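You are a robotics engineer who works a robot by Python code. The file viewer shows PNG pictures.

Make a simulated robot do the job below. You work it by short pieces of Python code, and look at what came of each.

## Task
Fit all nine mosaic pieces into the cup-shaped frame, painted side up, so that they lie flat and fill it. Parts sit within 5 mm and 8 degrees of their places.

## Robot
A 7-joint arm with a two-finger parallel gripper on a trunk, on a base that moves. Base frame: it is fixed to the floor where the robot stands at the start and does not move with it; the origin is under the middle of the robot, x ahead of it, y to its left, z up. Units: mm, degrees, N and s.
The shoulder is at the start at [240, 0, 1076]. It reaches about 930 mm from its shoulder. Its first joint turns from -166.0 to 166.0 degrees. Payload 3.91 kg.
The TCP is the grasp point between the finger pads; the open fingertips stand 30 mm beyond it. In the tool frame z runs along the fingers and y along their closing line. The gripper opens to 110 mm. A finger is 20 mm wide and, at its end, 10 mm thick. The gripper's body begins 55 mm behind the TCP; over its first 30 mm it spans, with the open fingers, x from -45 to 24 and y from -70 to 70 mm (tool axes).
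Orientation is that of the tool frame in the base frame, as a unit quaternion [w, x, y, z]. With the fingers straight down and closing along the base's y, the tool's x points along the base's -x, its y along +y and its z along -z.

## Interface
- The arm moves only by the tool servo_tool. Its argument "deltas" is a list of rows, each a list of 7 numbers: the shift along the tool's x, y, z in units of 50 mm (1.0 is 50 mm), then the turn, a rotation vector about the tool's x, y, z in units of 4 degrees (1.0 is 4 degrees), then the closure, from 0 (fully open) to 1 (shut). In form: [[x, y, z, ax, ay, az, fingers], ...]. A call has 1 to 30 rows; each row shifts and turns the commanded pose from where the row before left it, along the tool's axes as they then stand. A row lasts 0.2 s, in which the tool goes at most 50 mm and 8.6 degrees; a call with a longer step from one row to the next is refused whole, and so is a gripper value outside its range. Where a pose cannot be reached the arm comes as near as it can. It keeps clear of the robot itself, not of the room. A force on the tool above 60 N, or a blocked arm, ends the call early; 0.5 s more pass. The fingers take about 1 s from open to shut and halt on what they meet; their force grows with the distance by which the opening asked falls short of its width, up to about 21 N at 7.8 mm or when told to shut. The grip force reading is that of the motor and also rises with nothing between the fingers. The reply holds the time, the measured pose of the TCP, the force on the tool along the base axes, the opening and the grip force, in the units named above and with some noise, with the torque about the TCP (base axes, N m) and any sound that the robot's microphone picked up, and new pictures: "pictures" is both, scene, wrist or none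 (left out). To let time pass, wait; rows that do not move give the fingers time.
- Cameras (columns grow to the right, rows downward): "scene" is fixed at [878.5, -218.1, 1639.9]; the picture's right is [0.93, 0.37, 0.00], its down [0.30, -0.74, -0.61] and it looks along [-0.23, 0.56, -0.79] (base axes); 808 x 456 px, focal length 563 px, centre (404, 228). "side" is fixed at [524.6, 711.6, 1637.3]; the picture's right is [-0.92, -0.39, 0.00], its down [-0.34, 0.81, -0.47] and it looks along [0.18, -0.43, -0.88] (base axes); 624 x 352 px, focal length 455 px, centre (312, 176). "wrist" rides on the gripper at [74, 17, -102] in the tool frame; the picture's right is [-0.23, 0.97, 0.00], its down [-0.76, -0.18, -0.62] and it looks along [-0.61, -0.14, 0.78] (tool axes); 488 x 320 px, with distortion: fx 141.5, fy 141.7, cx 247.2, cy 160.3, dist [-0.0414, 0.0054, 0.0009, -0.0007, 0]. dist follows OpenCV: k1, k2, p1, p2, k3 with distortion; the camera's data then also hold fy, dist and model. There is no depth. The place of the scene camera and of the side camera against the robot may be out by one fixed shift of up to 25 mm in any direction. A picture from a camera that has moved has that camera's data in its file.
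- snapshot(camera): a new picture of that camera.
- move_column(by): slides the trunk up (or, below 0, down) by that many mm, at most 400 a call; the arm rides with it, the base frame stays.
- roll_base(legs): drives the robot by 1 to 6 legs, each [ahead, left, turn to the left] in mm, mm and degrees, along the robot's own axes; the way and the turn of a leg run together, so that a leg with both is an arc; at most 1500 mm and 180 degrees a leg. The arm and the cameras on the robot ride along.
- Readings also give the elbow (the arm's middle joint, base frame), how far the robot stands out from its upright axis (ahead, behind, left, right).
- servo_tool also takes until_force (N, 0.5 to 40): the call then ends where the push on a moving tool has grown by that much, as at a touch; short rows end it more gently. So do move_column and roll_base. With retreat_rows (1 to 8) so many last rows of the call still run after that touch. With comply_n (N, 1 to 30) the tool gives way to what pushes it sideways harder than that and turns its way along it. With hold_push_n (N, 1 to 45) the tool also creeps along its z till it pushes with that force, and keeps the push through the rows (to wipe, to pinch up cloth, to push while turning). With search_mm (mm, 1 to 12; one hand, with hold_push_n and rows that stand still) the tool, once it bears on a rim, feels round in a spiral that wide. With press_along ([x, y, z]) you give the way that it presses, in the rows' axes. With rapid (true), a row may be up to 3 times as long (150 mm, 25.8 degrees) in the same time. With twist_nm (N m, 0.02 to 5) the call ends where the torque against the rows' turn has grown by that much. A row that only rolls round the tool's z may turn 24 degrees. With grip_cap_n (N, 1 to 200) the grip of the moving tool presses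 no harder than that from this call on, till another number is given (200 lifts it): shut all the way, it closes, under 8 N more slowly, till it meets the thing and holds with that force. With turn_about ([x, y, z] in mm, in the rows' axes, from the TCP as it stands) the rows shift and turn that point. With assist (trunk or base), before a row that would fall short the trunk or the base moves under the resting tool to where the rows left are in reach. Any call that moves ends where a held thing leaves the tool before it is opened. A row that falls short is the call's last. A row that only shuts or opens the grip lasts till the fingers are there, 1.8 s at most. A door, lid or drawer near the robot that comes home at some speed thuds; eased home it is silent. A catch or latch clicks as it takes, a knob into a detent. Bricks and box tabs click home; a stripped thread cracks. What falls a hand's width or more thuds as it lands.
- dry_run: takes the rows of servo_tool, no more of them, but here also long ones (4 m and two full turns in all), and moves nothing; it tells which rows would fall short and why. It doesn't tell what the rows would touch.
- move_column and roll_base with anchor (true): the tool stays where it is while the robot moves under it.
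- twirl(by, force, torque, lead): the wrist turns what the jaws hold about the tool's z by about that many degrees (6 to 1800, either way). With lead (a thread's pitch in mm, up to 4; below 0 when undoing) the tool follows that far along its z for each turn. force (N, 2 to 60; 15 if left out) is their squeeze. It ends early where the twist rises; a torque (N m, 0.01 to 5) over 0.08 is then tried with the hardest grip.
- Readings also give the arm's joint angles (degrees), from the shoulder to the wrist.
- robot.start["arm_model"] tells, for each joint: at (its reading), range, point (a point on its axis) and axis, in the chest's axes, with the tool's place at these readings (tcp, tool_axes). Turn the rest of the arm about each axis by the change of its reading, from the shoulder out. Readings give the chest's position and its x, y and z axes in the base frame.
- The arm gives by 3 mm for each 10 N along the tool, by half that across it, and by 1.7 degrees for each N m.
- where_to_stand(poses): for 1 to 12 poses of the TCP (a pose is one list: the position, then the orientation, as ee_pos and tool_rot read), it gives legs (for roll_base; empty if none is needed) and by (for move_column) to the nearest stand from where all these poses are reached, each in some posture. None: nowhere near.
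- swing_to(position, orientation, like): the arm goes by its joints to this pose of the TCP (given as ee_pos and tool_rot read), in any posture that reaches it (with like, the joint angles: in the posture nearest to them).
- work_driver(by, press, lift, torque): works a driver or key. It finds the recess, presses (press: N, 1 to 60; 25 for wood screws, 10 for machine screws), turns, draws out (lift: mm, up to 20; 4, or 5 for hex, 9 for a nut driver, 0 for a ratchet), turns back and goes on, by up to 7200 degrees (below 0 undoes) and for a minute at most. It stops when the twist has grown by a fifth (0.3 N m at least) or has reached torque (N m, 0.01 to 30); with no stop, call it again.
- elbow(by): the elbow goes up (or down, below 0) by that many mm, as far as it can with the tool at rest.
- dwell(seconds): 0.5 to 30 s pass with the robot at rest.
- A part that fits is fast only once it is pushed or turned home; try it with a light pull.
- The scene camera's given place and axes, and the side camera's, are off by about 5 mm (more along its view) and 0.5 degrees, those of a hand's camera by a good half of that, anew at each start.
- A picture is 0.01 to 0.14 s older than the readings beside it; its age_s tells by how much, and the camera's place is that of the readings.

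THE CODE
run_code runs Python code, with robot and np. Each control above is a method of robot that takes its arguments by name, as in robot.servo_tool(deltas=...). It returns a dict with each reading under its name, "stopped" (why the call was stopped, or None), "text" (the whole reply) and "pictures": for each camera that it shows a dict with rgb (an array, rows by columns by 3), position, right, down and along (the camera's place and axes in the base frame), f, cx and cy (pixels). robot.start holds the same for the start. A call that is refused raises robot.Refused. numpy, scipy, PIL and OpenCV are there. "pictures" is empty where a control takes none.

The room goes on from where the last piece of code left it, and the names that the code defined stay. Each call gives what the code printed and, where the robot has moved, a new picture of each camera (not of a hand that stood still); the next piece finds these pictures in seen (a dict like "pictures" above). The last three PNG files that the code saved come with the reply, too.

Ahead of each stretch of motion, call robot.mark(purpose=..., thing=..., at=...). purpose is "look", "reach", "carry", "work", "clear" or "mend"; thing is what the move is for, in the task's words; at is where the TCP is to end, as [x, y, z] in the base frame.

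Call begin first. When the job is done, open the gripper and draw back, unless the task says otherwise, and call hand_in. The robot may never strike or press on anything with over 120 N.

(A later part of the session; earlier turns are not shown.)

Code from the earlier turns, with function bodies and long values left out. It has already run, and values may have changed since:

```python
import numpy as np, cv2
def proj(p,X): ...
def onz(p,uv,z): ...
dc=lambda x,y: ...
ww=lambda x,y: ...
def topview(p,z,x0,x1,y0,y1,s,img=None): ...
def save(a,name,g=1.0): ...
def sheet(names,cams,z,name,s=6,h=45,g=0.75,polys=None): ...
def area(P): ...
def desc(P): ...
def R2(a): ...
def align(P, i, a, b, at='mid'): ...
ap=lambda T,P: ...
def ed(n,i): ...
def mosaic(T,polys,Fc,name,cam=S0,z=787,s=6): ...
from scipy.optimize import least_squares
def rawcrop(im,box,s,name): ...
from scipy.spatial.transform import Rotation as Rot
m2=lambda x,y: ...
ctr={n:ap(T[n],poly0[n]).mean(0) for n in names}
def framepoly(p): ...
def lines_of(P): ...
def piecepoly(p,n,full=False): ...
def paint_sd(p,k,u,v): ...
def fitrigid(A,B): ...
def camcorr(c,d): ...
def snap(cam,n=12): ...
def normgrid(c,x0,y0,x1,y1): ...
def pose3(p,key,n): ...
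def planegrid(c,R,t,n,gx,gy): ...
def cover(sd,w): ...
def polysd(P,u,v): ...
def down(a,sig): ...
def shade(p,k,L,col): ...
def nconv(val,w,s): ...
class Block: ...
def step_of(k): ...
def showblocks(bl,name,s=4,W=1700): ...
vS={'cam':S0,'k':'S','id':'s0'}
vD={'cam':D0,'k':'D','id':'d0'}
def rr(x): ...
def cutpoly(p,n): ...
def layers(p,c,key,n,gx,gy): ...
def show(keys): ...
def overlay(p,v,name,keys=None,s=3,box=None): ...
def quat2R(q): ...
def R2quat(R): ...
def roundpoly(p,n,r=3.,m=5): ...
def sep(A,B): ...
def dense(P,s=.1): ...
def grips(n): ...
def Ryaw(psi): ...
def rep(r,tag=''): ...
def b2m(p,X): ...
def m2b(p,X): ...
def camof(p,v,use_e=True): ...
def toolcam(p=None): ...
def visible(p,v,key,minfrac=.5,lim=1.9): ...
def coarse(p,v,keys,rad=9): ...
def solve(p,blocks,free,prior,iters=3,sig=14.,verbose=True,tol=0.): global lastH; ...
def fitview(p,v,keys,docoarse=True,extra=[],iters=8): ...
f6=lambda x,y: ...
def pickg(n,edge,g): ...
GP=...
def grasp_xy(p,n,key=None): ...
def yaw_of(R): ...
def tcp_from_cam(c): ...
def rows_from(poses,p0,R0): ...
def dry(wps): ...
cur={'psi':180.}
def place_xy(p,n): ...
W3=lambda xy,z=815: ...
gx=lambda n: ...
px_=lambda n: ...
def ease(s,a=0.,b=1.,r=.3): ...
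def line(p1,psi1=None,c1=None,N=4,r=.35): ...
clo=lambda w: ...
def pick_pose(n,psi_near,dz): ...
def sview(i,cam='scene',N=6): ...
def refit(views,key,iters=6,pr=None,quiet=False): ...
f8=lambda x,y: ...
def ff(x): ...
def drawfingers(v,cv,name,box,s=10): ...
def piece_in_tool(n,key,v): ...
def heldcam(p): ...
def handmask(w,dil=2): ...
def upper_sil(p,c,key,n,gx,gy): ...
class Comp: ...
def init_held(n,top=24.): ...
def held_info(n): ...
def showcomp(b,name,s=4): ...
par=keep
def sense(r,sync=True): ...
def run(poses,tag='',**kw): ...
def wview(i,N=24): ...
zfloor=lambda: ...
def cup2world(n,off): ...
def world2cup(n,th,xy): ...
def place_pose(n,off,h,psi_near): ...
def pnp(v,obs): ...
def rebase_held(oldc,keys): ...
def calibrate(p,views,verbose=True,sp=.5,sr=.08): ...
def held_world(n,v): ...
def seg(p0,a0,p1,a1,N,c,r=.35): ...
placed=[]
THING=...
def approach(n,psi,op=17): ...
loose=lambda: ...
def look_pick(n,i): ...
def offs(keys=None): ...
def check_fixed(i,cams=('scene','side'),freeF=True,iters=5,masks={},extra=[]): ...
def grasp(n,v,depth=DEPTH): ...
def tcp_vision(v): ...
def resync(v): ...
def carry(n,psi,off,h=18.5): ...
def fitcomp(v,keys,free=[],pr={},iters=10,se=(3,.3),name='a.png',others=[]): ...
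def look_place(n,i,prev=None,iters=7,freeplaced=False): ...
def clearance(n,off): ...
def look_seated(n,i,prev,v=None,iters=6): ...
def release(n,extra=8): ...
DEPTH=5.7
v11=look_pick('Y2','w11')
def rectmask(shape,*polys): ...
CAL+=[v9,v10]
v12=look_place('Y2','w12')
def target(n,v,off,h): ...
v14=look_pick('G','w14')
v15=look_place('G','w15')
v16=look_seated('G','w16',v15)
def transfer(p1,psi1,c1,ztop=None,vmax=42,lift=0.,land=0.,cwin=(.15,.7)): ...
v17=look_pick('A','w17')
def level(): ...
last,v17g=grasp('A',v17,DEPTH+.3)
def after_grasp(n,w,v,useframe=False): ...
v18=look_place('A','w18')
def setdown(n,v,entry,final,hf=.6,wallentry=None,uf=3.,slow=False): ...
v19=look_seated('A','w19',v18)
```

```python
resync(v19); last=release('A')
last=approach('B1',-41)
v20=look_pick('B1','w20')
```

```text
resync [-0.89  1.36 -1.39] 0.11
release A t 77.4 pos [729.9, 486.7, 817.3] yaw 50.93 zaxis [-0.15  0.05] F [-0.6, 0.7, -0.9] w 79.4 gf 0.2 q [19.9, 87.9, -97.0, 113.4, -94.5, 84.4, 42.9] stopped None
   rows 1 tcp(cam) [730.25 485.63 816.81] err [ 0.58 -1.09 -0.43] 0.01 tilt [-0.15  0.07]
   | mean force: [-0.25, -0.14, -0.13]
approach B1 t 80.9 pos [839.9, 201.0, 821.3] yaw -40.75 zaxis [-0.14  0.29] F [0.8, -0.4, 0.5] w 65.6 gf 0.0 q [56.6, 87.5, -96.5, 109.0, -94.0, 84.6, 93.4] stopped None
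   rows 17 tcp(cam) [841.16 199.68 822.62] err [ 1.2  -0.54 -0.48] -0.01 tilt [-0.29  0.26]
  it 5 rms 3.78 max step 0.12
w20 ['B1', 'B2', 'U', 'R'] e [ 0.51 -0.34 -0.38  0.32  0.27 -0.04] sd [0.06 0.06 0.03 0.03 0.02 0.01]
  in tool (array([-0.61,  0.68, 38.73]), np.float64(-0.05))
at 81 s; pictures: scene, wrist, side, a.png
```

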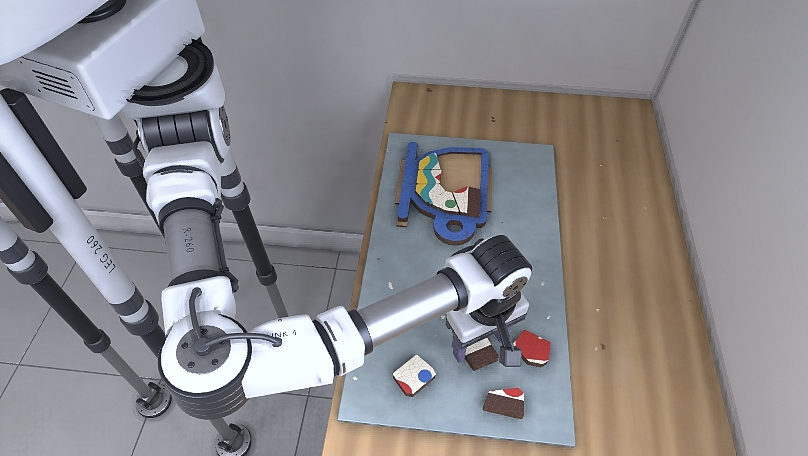

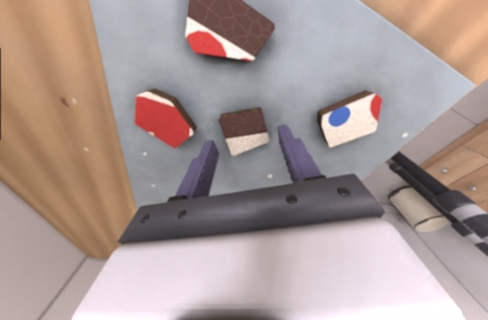

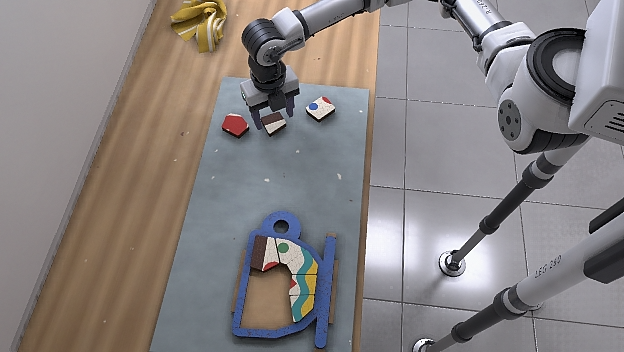

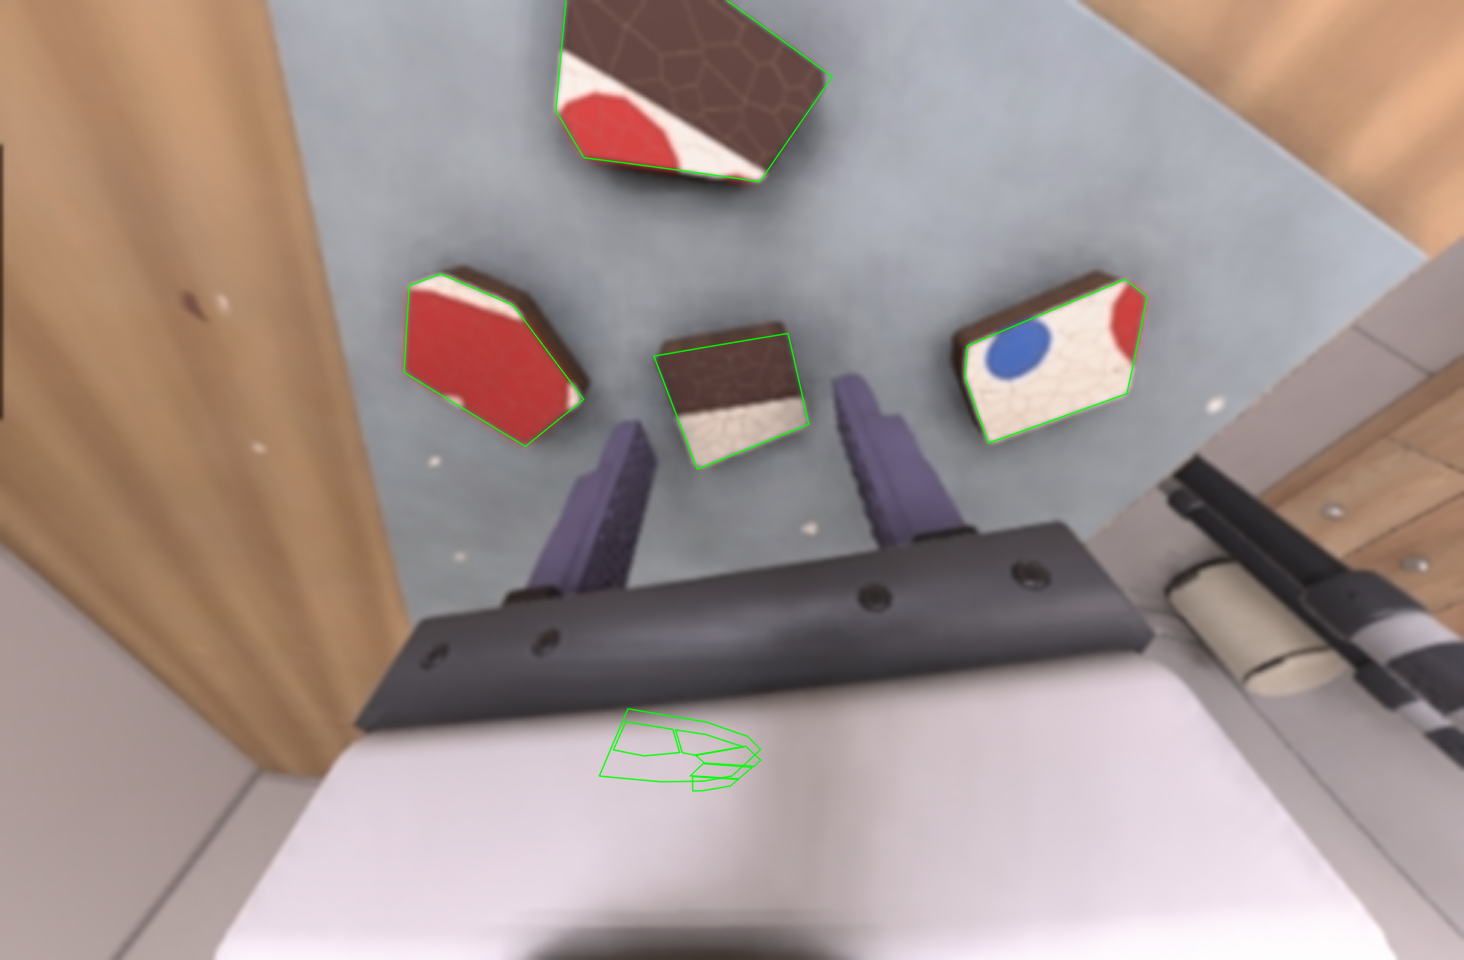

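```python
check_fixed(20,extra=['dep','rim'],iters=8); show(['dep','rim'])
CAL+=[v11,v12,v14,v15,v18,v20]; calibrate(par,CAL,verbose=4,sp=.7,sr=.15)
last,v20g=grasp('B1',v20,DEPTH+.3); assert abs(cur['w']-GP['B1']['w']+.9)<1.2
after_grasp('B1',v20g,v20)
last=carry('B1',20,(2.5,-2.5,0))
v21=look_place('B1','w21')
```

```text
it 7 rms 6.5 max step 0.04
   frame moved [ 0.01 -0.01 -0.43]
    Y1@ [-0.29  0.27 -0.46]
    Y3@ [-0.16  0.22 -0.07]
    Y2@ [0.18 0.24 0.21]
    G@ [-0.33 -0.58  0.19]
    A@ [-0.76  0.89  0.03]
dep=5.35 rim=14.74
cal [-5.478 -2.498  5.03  -0.     1.003  1.413 -2.582 -0.07   0.216  0.031 -0.129] cam in tool [  75.71   18.95 -100.94]
   w14 [-1.36 -0.14  1.06 -0.18 -0.37 -0.  ]
   w15 [ 0.28 -0.66  0.66  0.13 -0.07  0.05]
   w18 [-1.9  -0.65  1.37  0.13 -0.24  0.07]
   w20 [ 0.76 -0.71 -0.61  0.31  0.25 -0.06]
grasp B1 t 83.2 pos [839.7, 200.8, 807.7] yaw -40.75 zaxis [-0.28  0.23] F [-0.2, 0.1, 0.1] w 46.6 gf 21.2 q [56.5, 86.5, -98.0, 108.7, -95.5, 83.5, 93.5] stopped None
   rows 6 tcp(cam) [840.74 200.31 807.06] err [ 2.04 -0.39 -1.1 ] -0.08 tilt [-0.24  0.34]
   | mean force: [0.05, 0.15, 0.11]
  it 4 rms 2.28 max step 0.01
  held B1 grip point [-0.71  0.18 24.  ] skew -0.18 tilt [0. 0.]
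  width 46.6 expected 46.9
  it 3 rms 3.69 max step 0.03
   ['U', 'R'] [ 0.3  -0.72 -1.24  0.28  0.21 -0.07]
  it 2 rms 2.22 max step 0.01
  held B1 grip point [-0.03  0.31 22.89] skew -0.17 tilt [0. 0.]
  resync [ 2.19 -0.77 -1.55] -0.15
carry B1 t 86.9 pos [686.8, 596.4, 836.4] yaw 20.04 zaxis [-0.19  0.43] F [0.1, 0.8, -0.1] w 46.6 gf 21.4 q [2.4, 89.8, -94.0, 105.0, -91.2, 85.7, 82.5] stopped None
   rows 18 tcp(cam) [687.93 595.31 836.73] err [-2.15  0.03  2.36] 0.14 tilt [-0.09  0.62]
  it 6 rms 2.52 max step 0.1
  w21 ['F', 'B1#', 'Y1@', 'Y3@', 'Y2@', 'G@', 'A@'] [] e [-0.28  0.5  -0.14 -0.    0.04  0.1 ]
  held B1 grip point [-0.23  0.31 22.89] skew -0.15 tilt [0. 0.]
  piece B1 off (du,dv,deg) [ 1.11 -4.71  0.26] height 21.10 tilt [ 0.12 -0.62]
at 87 s; pictures: scene, wrist, side, b.png, c.png, a.png
```

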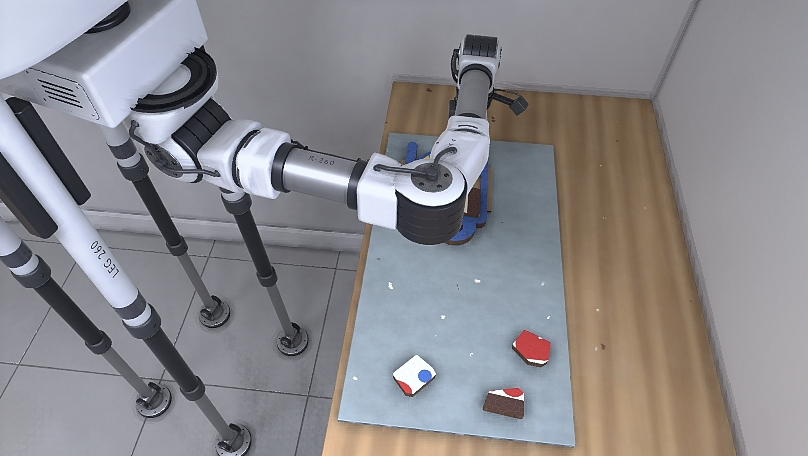

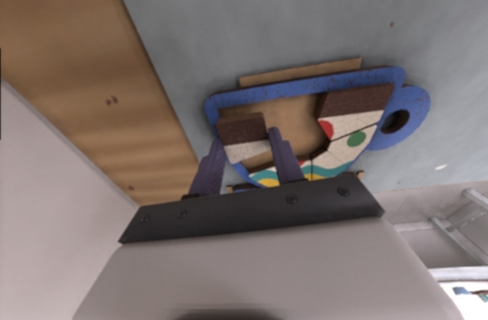

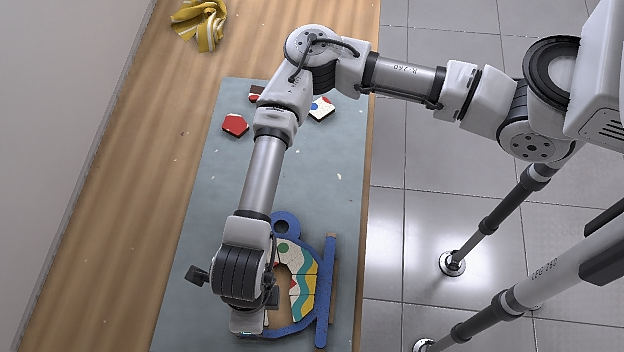

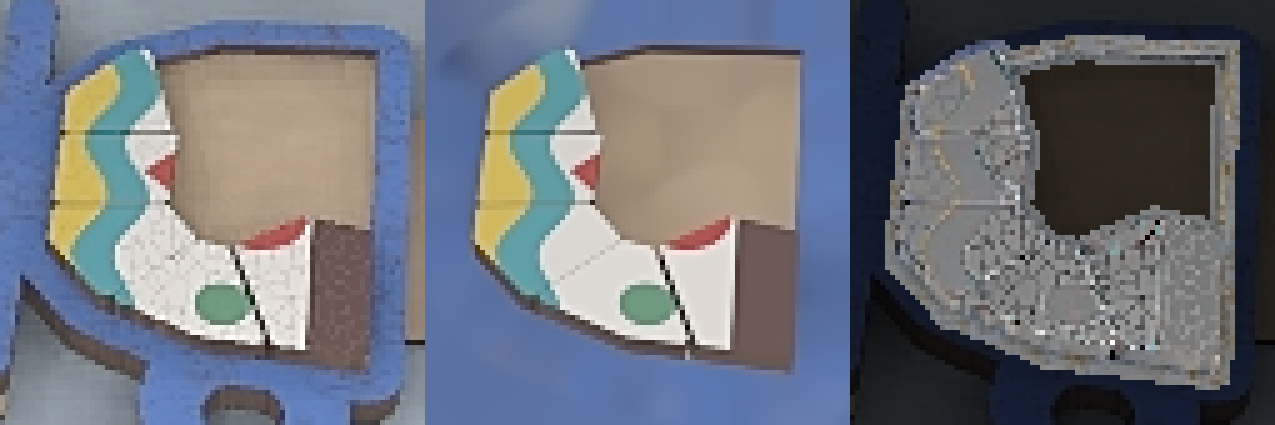

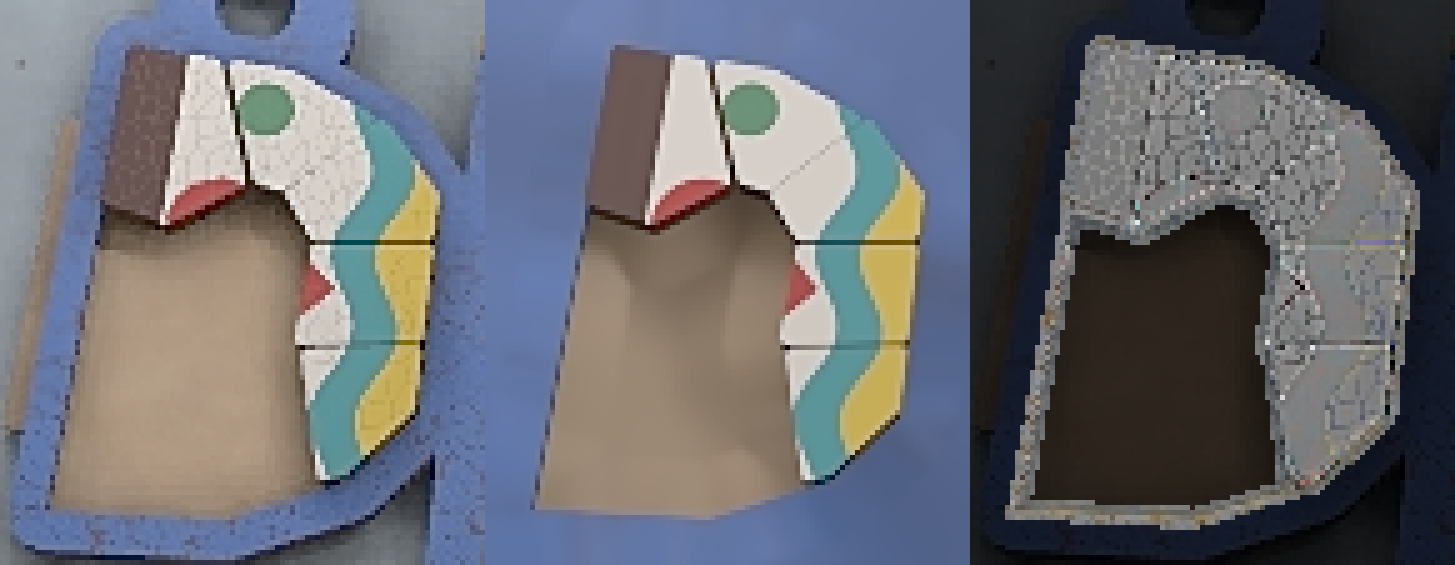

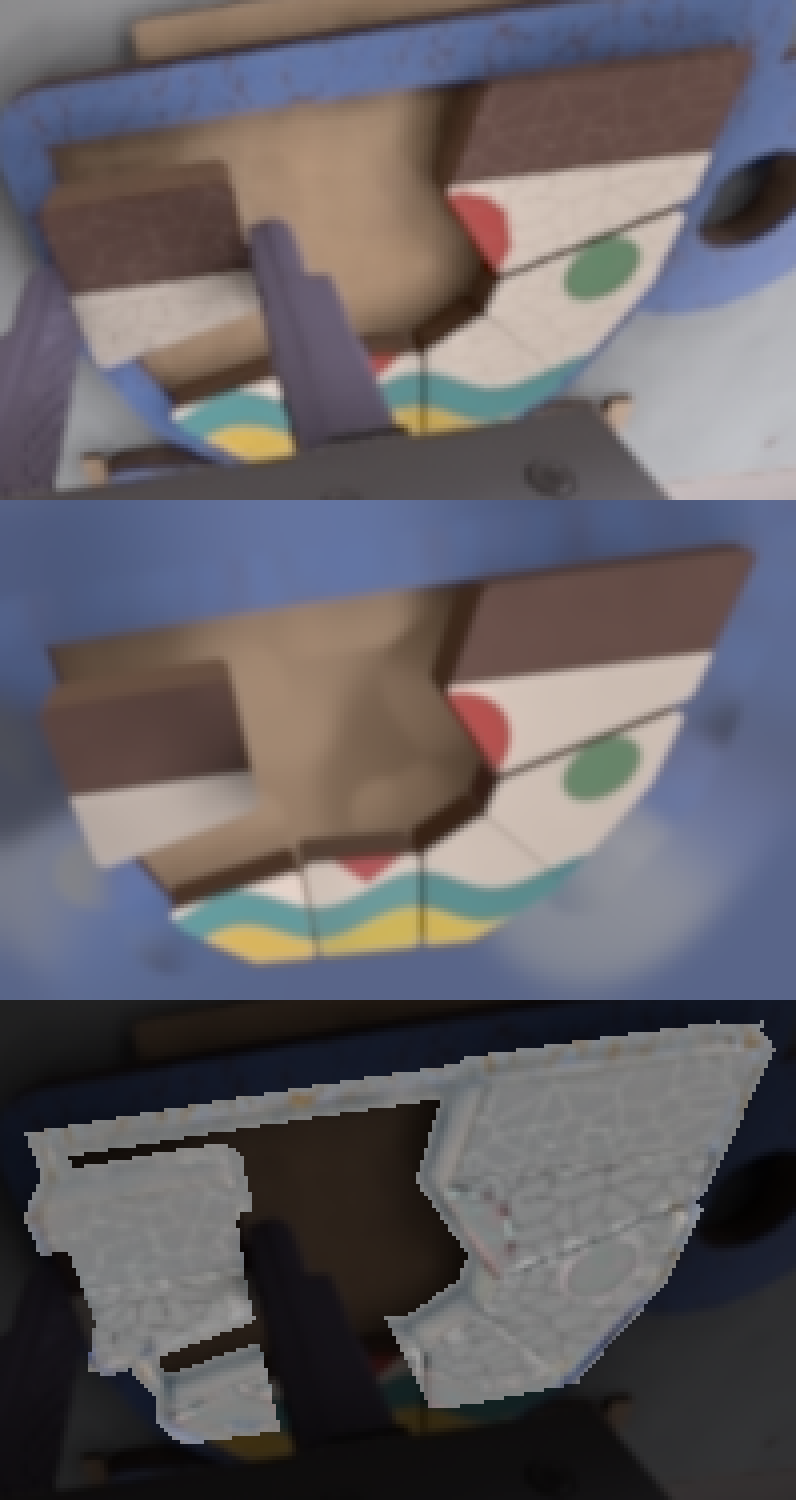

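```python
def target(n,v,off,h):
    tcp,M=tcp_vision(v); k=n+'#'; R,t=pose3(par,k,n); ps=np.arctan2(M[1,0],M[0,0])
    if v.get('lev'): M=Rot.from_euler('z',ps).as_matrix()
    tw=tcp+M@t; Rw=M@R; th0=np.arctan2(Rw[1,0],Rw[0,0]); t0=tw-Rw[:,2]*par['th']*.75; h0=tw[2]-par['th']-zfloor()
    th,xy=cup2world(n,np.array(off,float)); pc,psc=v['cmd']
    d=(th-th0+np.pi)%(2*np.pi)-np.pi; new=xy+R2(d)@(tcp[:2]-t0[:2])
    return pc+np.r_[R2(-par['bt'])@(new-tcp[:2]),h-h0]/par['bs'],psc+np.degrees(d)
def look_seated(n,i,prev,v=None,iters=6,free=[]):
    v=v or wview(i); par.update({f'{i}e{k}':par[f"{prev['id']}e{k}"] for k in range(6)})
    o,h,th,t=held_world(n,v); k=n+'@'; par.update({k+'t':th,k+'x':t[0],k+'y':t[1],k+'z':t[2]})
    pr={k+'z':(t[2],.5)}
    fitcomp(v,['F']+placed+[k],[k+a for a in 'txyz']+[q+'@'+a for q in free for a in 'txy'],pr=pr,se=(3,.04),iters=iters)
    offs([q+'@' for q in free]+[k]); print('   height %.2f'%(par[k+'z']-par['th']-zfloor()),clearance(n,world2cup(n,par[k+'t'],[par[k+'x'],par[k+'y']]))); return v
level(); v21['lev']=True
last=setdown('B1',v21,(2.5,-3,0),(-.4,.5,0))
v22=look_seated('B1','w22',v21)
```

```text
entry {'W6': 3.55, 'W7': 2.86} final {'W6': 0.05, 'W7': 0.18}
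set down B1 t 89.7 pos [691.0, 598.8, 815.5] yaw 20.04 zaxis [ 0.13 -0.09] F [-0.2, -0.4, 1.1] w 46.6 gf 21.0 q [1.6, 88.6, -96.0, 103.4, -92.8, 84.6, 81.9] stopped None
   rows 13 tcp(cam) [691.91 598.22 816.  ] err [-2.66 -0.33  2.05] 0.37 tilt [ 0.18 -0.18]
   | mean force: [-0.51, 0.02, 1.67]
  piece B1 off (du,dv,deg) [-0.09 -0.04  0.23] height 0.29 tilt [-0.15  0.18]
  it 5 rms 2.55 max step 0.07
  w22 ['F', 'Y1@', 'Y3@', 'Y2@', 'G@', 'A@', 'B1@'] [] e [-0.05 -0.37 -0.66  0.14  0.16  0.18]
    B1@ [0.55 0.21 0.22]
   height 0.62 {'W6': 0.27, 'W7': 1.03}
at 90 s; pictures: scene, wrist, side, a.png
```

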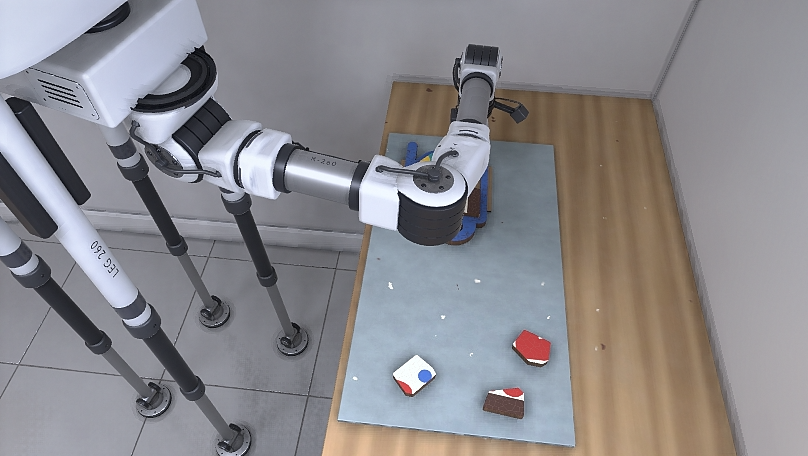

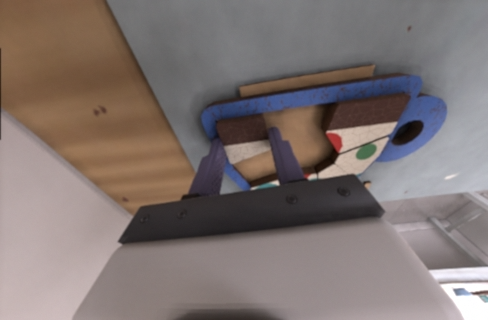

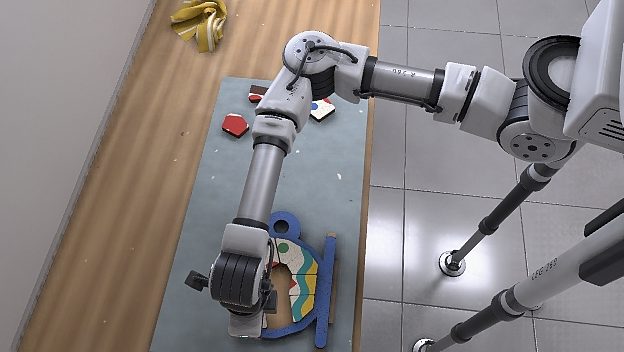

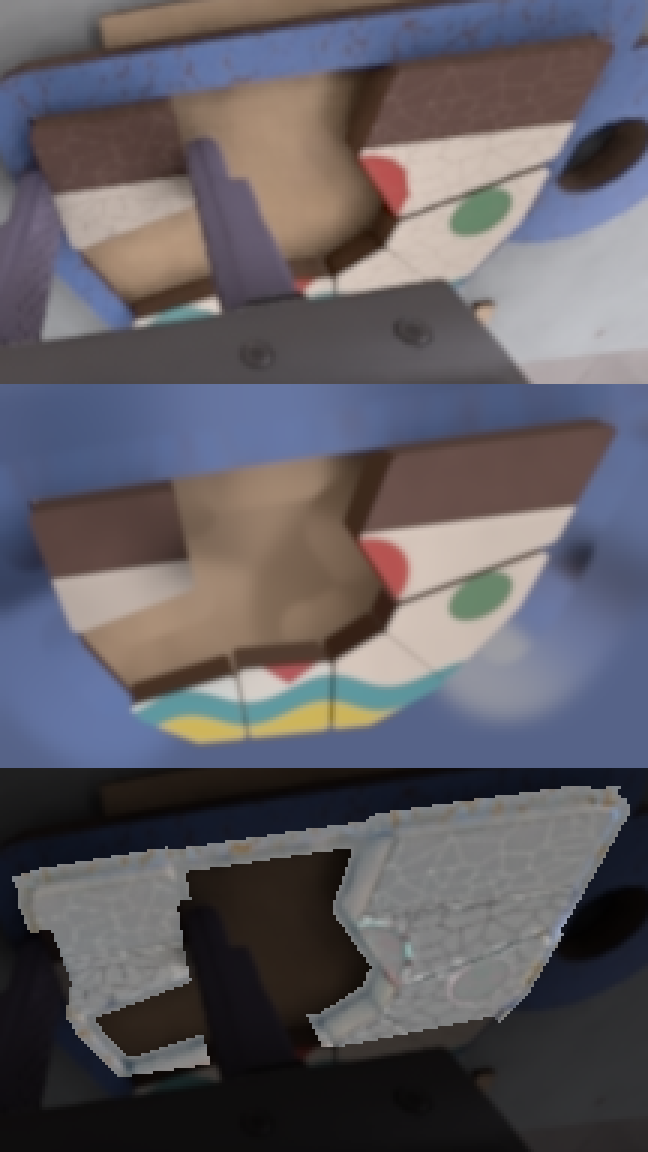

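```python
k='B1#'; b=Comp(par,v22,[k]); held_world('B1',v22)
pf,af=target('B1',v22,(-.8,.6,0),.8)
robot.mark(purpose='carry',thing=THING['B1'],at=[float(x) for x in pf]); print(pf-cur['p'])
last=run(seg(cur['p'],cur['psi'],pf,af,3,1.,0)+[(pf,af,1.)]*2,'seat B1',until_force=3.5)
v23=look_seated('B1','w23',v22)
```

```text
piece B1 off (du,dv,deg) [ 0.5  -0.27  0.31] height -0.07 tilt [-0.02  0.04]
[0.46290004 1.50746417 0.87076954]
seat B1 t 90.9 pos [691.3, 599.4, 816.8] yaw 19.58 zaxis [ 0.21 -0.55] F [-0.5, -1.0, 0.7] w 46.6 gf 21.0 q [1.1, 88.8, -96.1, 102.9, -92.6, 85.0, 82.3] stopped None
   rows 5 tcp(cam) [692.56 599.03 816.61] err [-2.47 -1.03  1.79] 0.18 tilt [ 0.15 -0.59]
   | mean force: [-0.83, -0.69, 0.44]
  piece B1 off (du,dv,deg) [ 0.17  0.51 -0.19] height 0.53 tilt [0.01 0.45]
  it 5 rms 2.61 max step 0.12
  w23 ['F', 'Y1@', 'Y3@', 'Y2@', 'G@', 'A@', 'B1@'] [] e [-0.5   0.3  -1.11  0.05  0.12  0.17]
    B1@ [-0.24  1.08 -0.62]
   height 1.18 {'W6': -0.76, 'W7': 0.13}
at 91 s; pictures: scene, wrist, side, a.png
```

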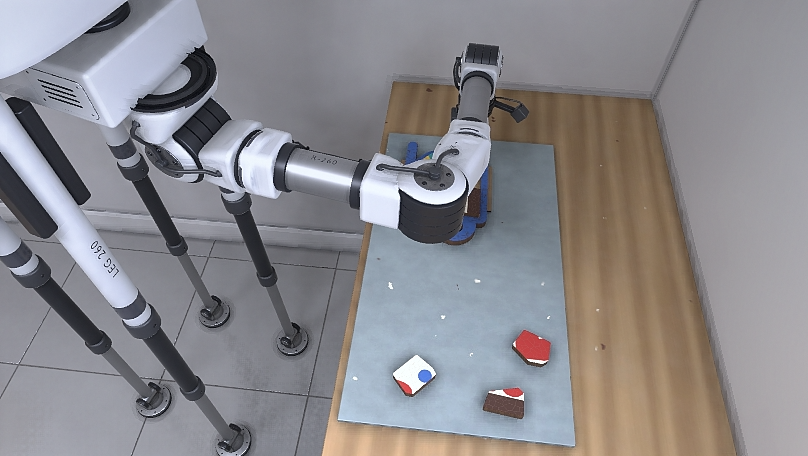

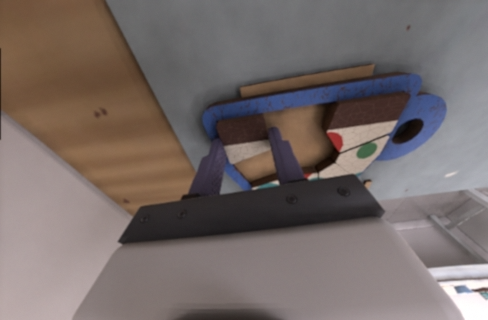

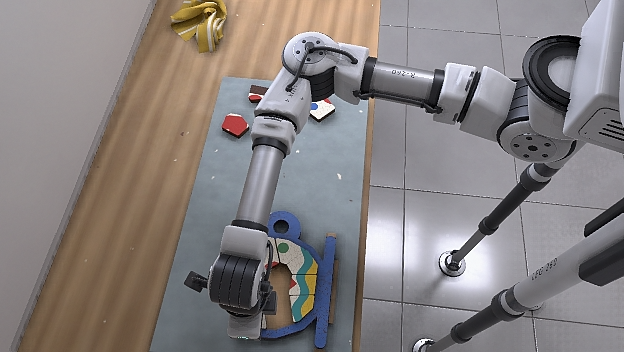

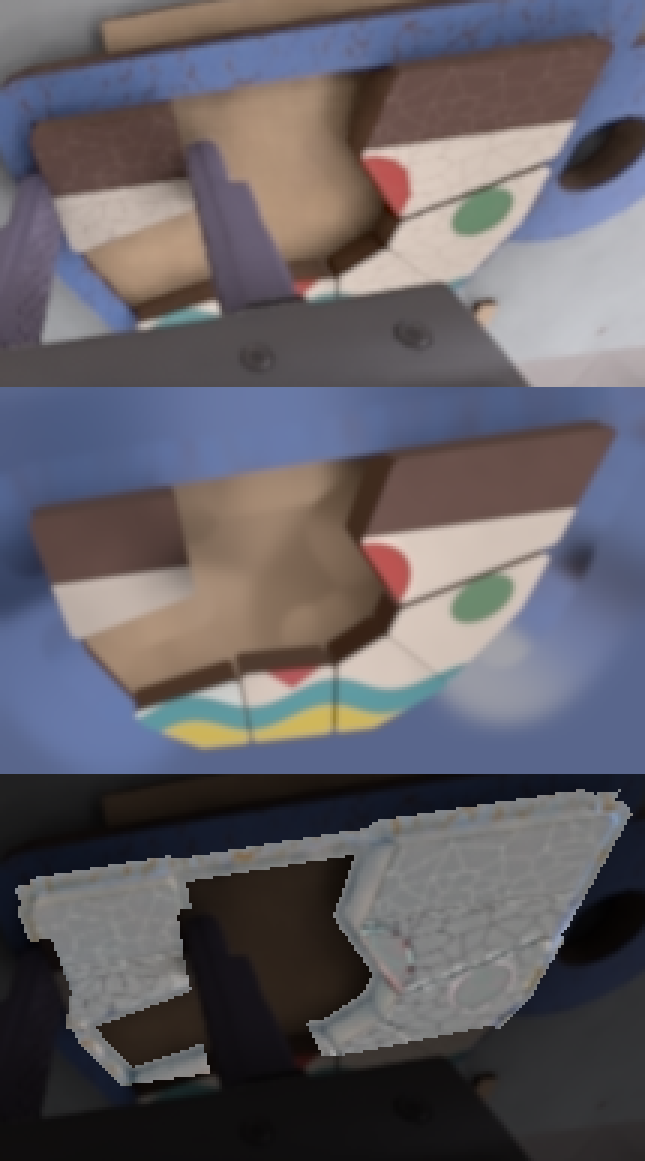

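```python
resync(v23); last=release('B1')
last=approach('B2',9)
v24=look_pick('B2','w24')
check_fixed(24,iters=6)
print(clearance('B2',(0,0,0)),clearance('B2',(0,5,0)))
```

```text
resync [-2.92 -0.83  1.16] 0.35
release B1 t 91.7 pos [692.3, 600.3, 816.4] yaw 19.58 zaxis [ 0.21 -0.55] F [-0.1, 0.1, -0.1] w 55.8 gf 0.0 q [1.1, 88.8, -96.1, 102.7, -92.6, 85.0, 82.2] stopped None
   rows 1 tcp(cam) [693.27 600.62 817.21] err [1.15 1.4  1.23] -0.13 tilt [ 0.2  -0.41]
   | mean force: [-0.61, -0.25, 0.02]
approach B2 t 96.2 pos [918.2, 141.5, 826.6] yaw 8.83 zaxis [-0.06 -0.69] F [-0.8, -0.2, 0.8] w 59.6 gf 0.0 q [53.0, 88.9, -94.6, 90.8, -91.6, 85.8, 29.1] stopped None
   rows 22 tcp(cam) [918.25 140.78 826.24] err [-1.14  1.27  3.61] 0.03 tilt [-0.05 -0.46]
  it 5 rms 2.96 max step 0.17
w24 ['B2', 'R'] e [ 0.91 -2.27 -0.49  0.15  0.11 -0.16] sd [0.16 0.17 0.14 0.05 0.06 0.03]
  in tool (array([ 0.64, -0.65, 42.29]), np.float64(-0.13))
  it 5 rms 6.68 max step 0.03
   frame moved [-0.5   0.44  0.19]
    Y1@ [-0.    0.06 -0.21]
    Y3@ [0.13 0.25 0.42]
    Y2@ [0.36 0.48 0.39]
    G@ [-0.34 -0.24  0.38]
    A@ [-0.9   1.15  0.24]
    B1@ [-0.92  0.42 -0.18]
{'A': 0.13, 'B1': 2.11, 'W6': 0.55} {'A': 1.08, 'B1': 2.68, 'W6': -4.45}
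at 96 s; pictures: scene, wrist, side, a.png, b.png, c.png
```

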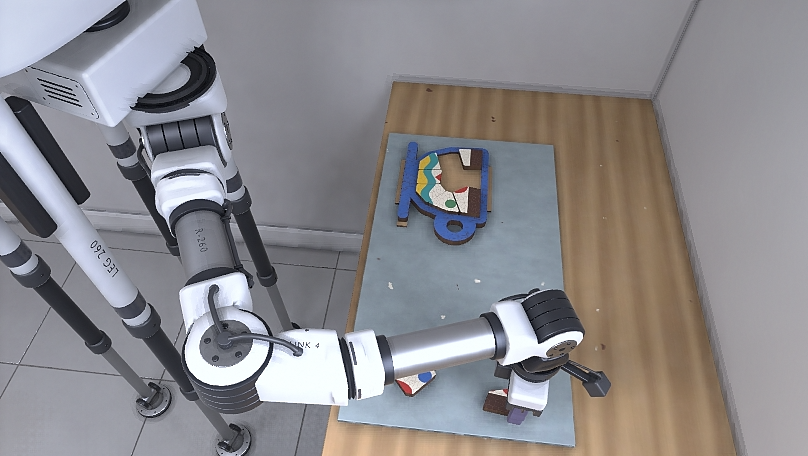

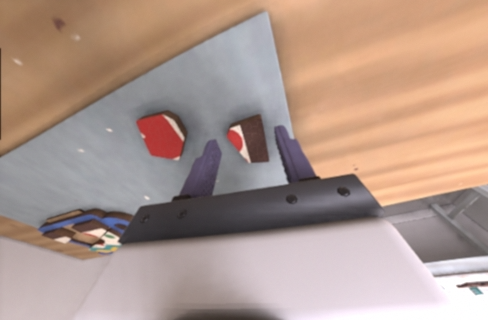

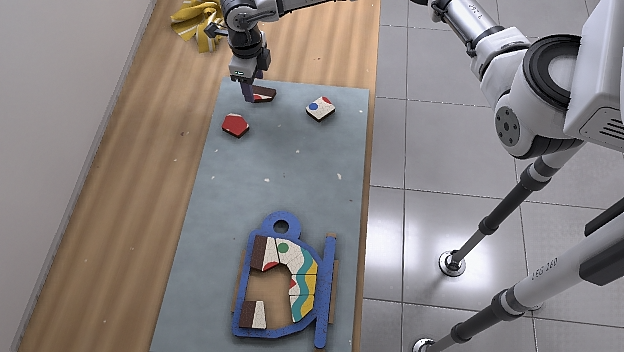

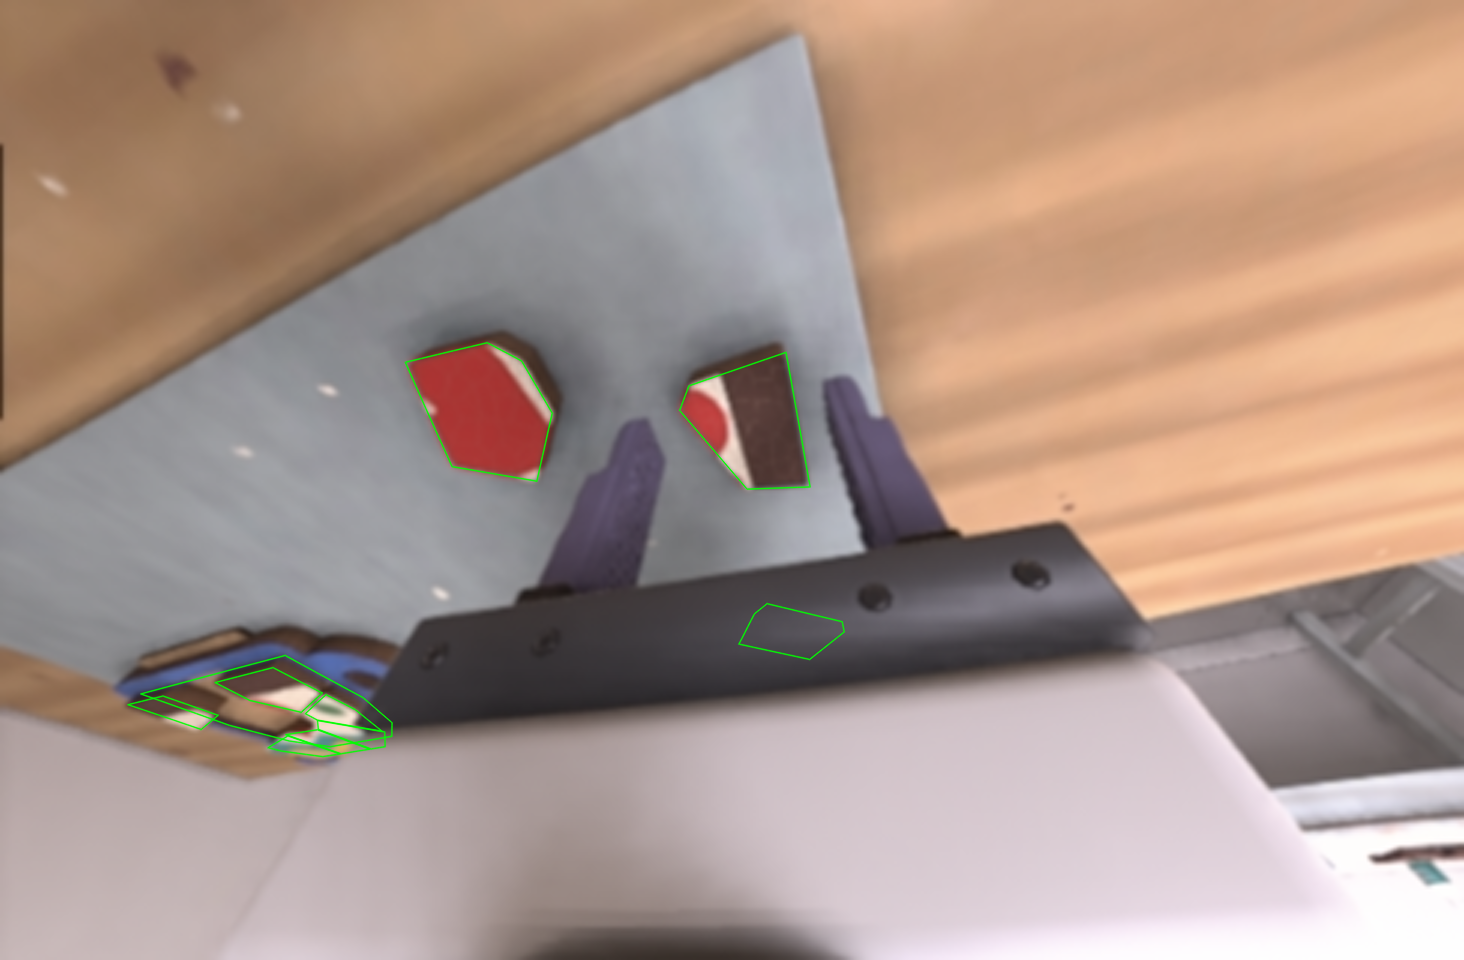

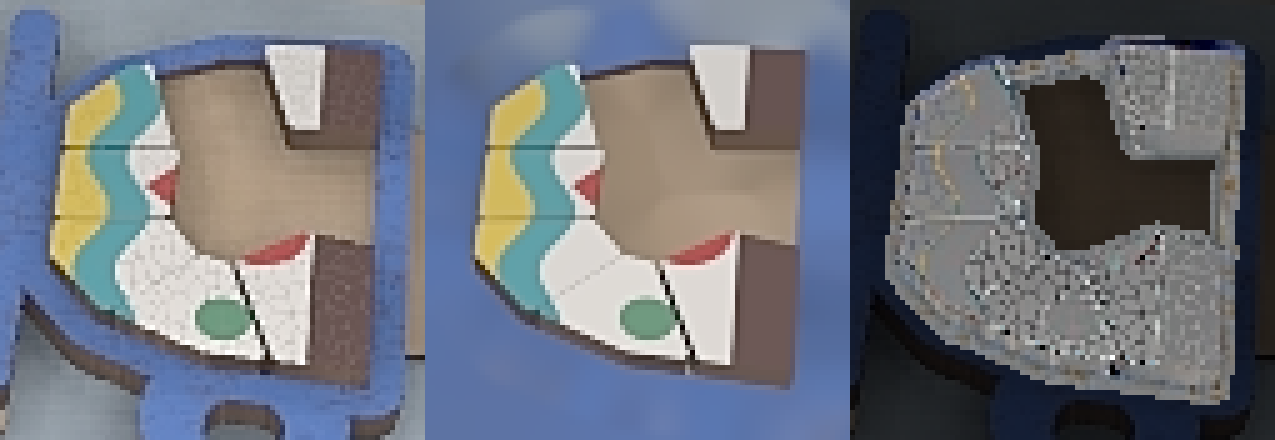

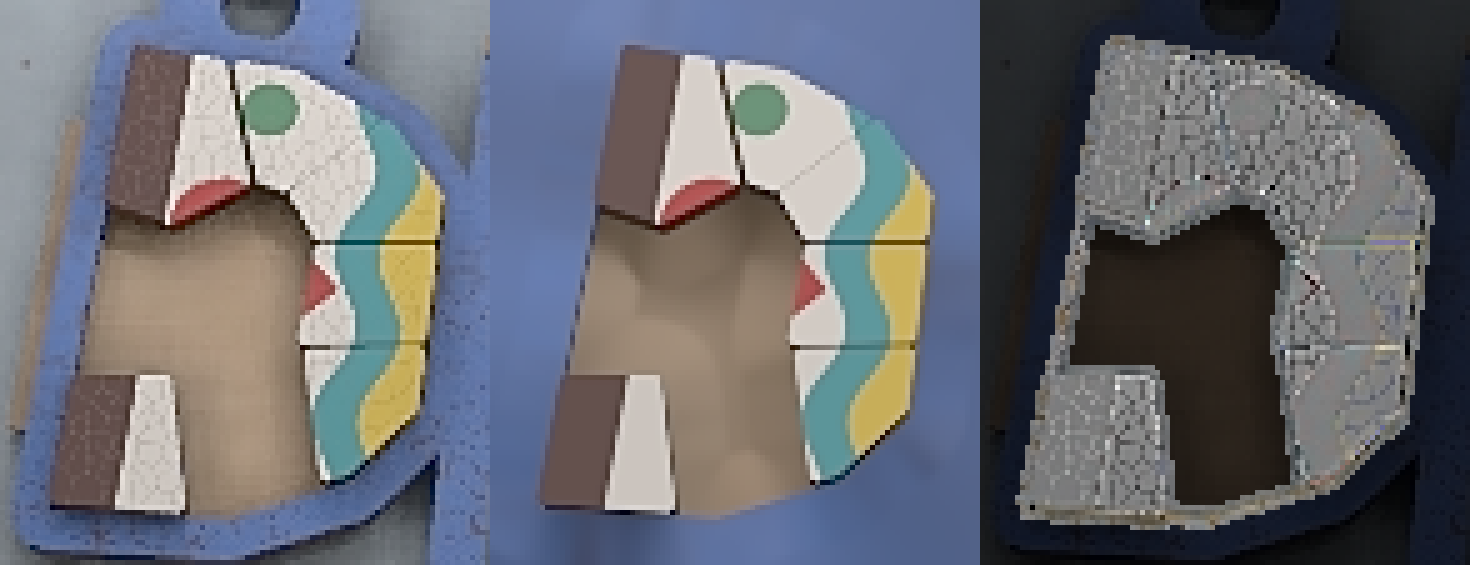

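```python
ref=dict(par); bl=[Block(ref,v,'F') for v in(vS,vD)]; solve(ref,bl,['Ft','Fx','Fy'],{},8,verbose=1,tol=.01); FREF=np.array([ref['F'+a] for a in 'txy']); print(FREF,[par['F'+a] for a in 'txy'])
def track_frame(views):
    data=[]; z=par['zm']+par['rim']
    for v in views:
        v0=vS if v['k']=='S' else vD; c=camof(par,v0); im0=v0['cam']['img']
        blue=((im0[...,2]-im0[...,0]>55)&(im0[...,2]-im0[...,1]>35)).astype(np.uint8); blue=cv2.morphologyEx(blue,cv2.MORPH_CLOSE,np.ones((3,3),np.uint8))
        m=cv2.dilate(blue,np.ones((3,3),np.uint8))>0
        if v.get('mask') is not None: m&=v['mask']
        yy,xx=np.nonzero(m); X=onz(c,np.c_[xx,yy],z); U=(X[:,:2]-FREF[1:])@R2(FREF[0])+ctr['F']; N,O=lines_of(framepoly(par)); d=(U@N.T-O).max(1)
        # keep clear of what the raised pieces hide
        C=(c['position'][:2]-FREF[1:])@R2(FREF[0])+ctr['F']; U2=U+(C-U)*9/(c['position'][2]-z); d=np.minimum(d,(U2@N.T-O).max(1))
        k=(d>3)&(d<75)
        f=lambda im:cv2.GaussianBlur(np.log(im+15),(0,0),.7)-cv2.GaussianBlur(np.log(im+15),(0,0),3.)
        def f2(im,mk):
            L=np.log(im+15); w=mk.astype(np.float32); return cv2.GaussianBlur(L,(0,0),.6)-nconv(L,w,4.)
        mk=np.zeros(m.shape,bool); mk[yy[k],xx[k]]=True
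        data.append((c,U[k],f2(im0,mk)[yy[k],xx[k]],f2(v['cam']['img'],mk)))
    from scipy.ndimage import map_coordinates
    def f(x):
        r=[]
        for c,U,a,b in data:
            uv=proj(c,np.c_[(U-ctr['F'])@R2(FREF[0]+x[0]/100).T+FREF[1:]+x[1:],np.full(len(U),z)])
            r+=[map_coordinates(b[...,i],uv[:,::-1].T,order=3,mode='nearest')-a[:,i] for i in range(3)]
        return np.concatenate(r)
    o=least_squares(f,np.zeros(3),loss='soft_l1',f_scale=.04,diff_step=None,x_scale=1.); print('   frame since start: deg %.2f dx %.2f dy %.2f'%(np.degrees(o.x[0]/100),o.x[1],o.x[2]),'rms %.3f'%np.sqrt(np.mean(o.fun**2)))
    return FREF+o.x*[.01,1,1]
vs=sview('s24'); vd=sview('d24','side'); track_frame([vs]); track_frame([vd]); Fn=track_frame([vs,vd])
par.update(Ft=Fn[0],Fx=Fn[1],Fy=Fn[2]); check_fixed(24,freeF=False,iters=5); print(clearance('B2',(0,0,0)),clearance('B2',(0,5,0)))
```

```text
it 7 rms 6.03 max step 0.02
[ -1.28968607 671.96286434 527.7235223 ] [np.float64(-1.2987085144592017), np.float64(672.3833476123732), np.float64(527.5364262275882)]
   frame since start: deg -0.12 dx 0.24 dy 0.13 rms 0.043
   frame since start: deg -0.20 dx 0.44 dy 0.30 rms 0.058
   frame since start: deg -0.18 dx 0.37 dy 0.23 rms 0.053
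  it 0 rms 6.74 max step 0.02
   frame moved [0. 0. 0.]
    Y1@ [ 0.13  0.28 -0.57]
    Y3@ [0.3  0.21 0.09]
    Y2@ [0.54 0.21 0.06]
    G@ [ 0.04 -0.66  0.03]
    A@ [-0.27  0.81 -0.11]
    B1@ [-0.29  0.75 -0.49]
{'A': 0.86, 'B1': 1.36, 'W6': 0.55} {'A': 1.83, 'B1': 1.92, 'W6': -4.45}
at 96 s; pictures: b.png, c.png
```

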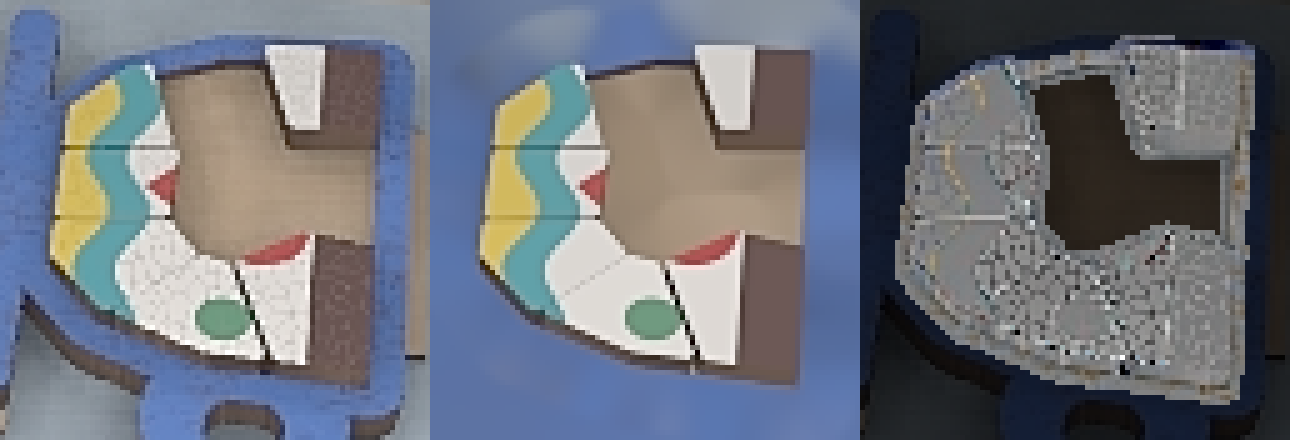

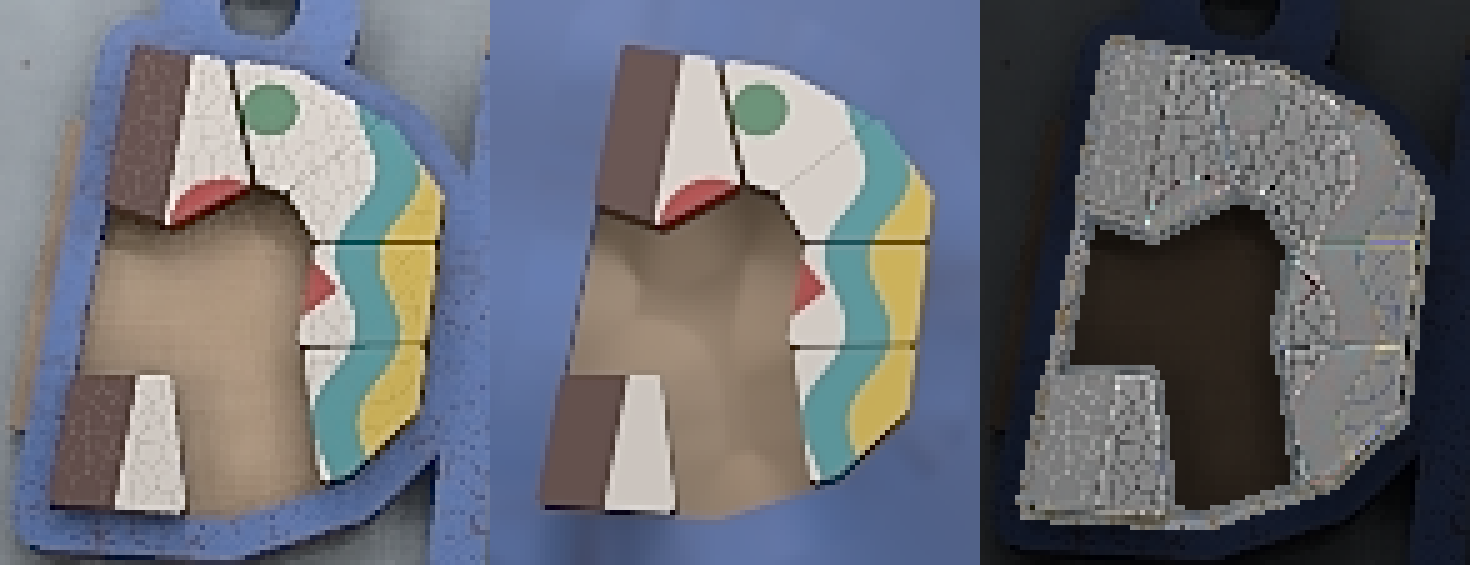

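```python
level()
last,v24g=grasp('B2',v24,DEPTH+.3); assert abs(cur['w']-GP['B2']['w']+.9)<1.2
after_grasp('B2',v24g,v24)
last=carry('B2',106,(0,6,0))
v25=look_place('B2','w25')
```

```text
grasp B2 t 98.2 pos [920.4, 140.2, 808.6] yaw 8.83 zaxis [0.11 0.12] F [-0.4, 0.1, 0.7] w 41.9 gf 20.9 q [53.0, 87.3, -95.8, 90.3, -92.7, 84.0, 28.7] stopped None
   rows 6 tcp(cam) [919.71 139.58 809.26] err [-0.09 -0.44  4.93] -0.16 tilt [0.2  0.23]
   | mean force: [-0.28, 0.28, 0.16]
  it 4 rms 2.42 max step 0.01
  held B2 grip point [-1.21  0.07 24.  ] skew -0.16 tilt [0. 0.]
  width 41.9 expected 42.2
  it 5 rms 2.76 max step 0.07
   ['R'] [-0.04 -0.28 -2.52  0.18  0.11 -0.13]
  it 4 rms 2.24 max step 0.01
  held B2 grip point [-0.95  0.18 23.52] skew -0.13 tilt [0. 0.]
  resync [-0.06 -0.23  2.9 ] -0.29
carry B2 t 102.4 pos [710.2, 567.6, 836.4] yaw 106.01 zaxis [0. 0.] F [0.1, 1.0, 0.6] w 41.9 gf 20.6 q [7.2, 89.0, -93.9, 106.2, -92.1, 86.5, -7.1] stopped None
   rows 20 tcp(cam) [711.19 564.97 836.68] err [-1.86 -1.26  1.67] -0.09 tilt [-0.03  0.02]
  it 6 rms 4.58 max step 0.14
  w25 ['F', 'B2#', 'Y1@', 'Y3@', 'Y2@', 'G@', 'A@', 'B1@'] [] e [-0.32  0.23 -0.75  0.02 -0.01  0.13]
  held B2 grip point [-0.84  0.12 23.52] skew 0.05 tilt [0. 0.]
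  piece B2 off (du,dv,deg) [0.03 3.86 0.22] height 19.71 tilt [ 0.01 -0.05]
at 102 s; pictures: scene, wrist, side, a.png
```

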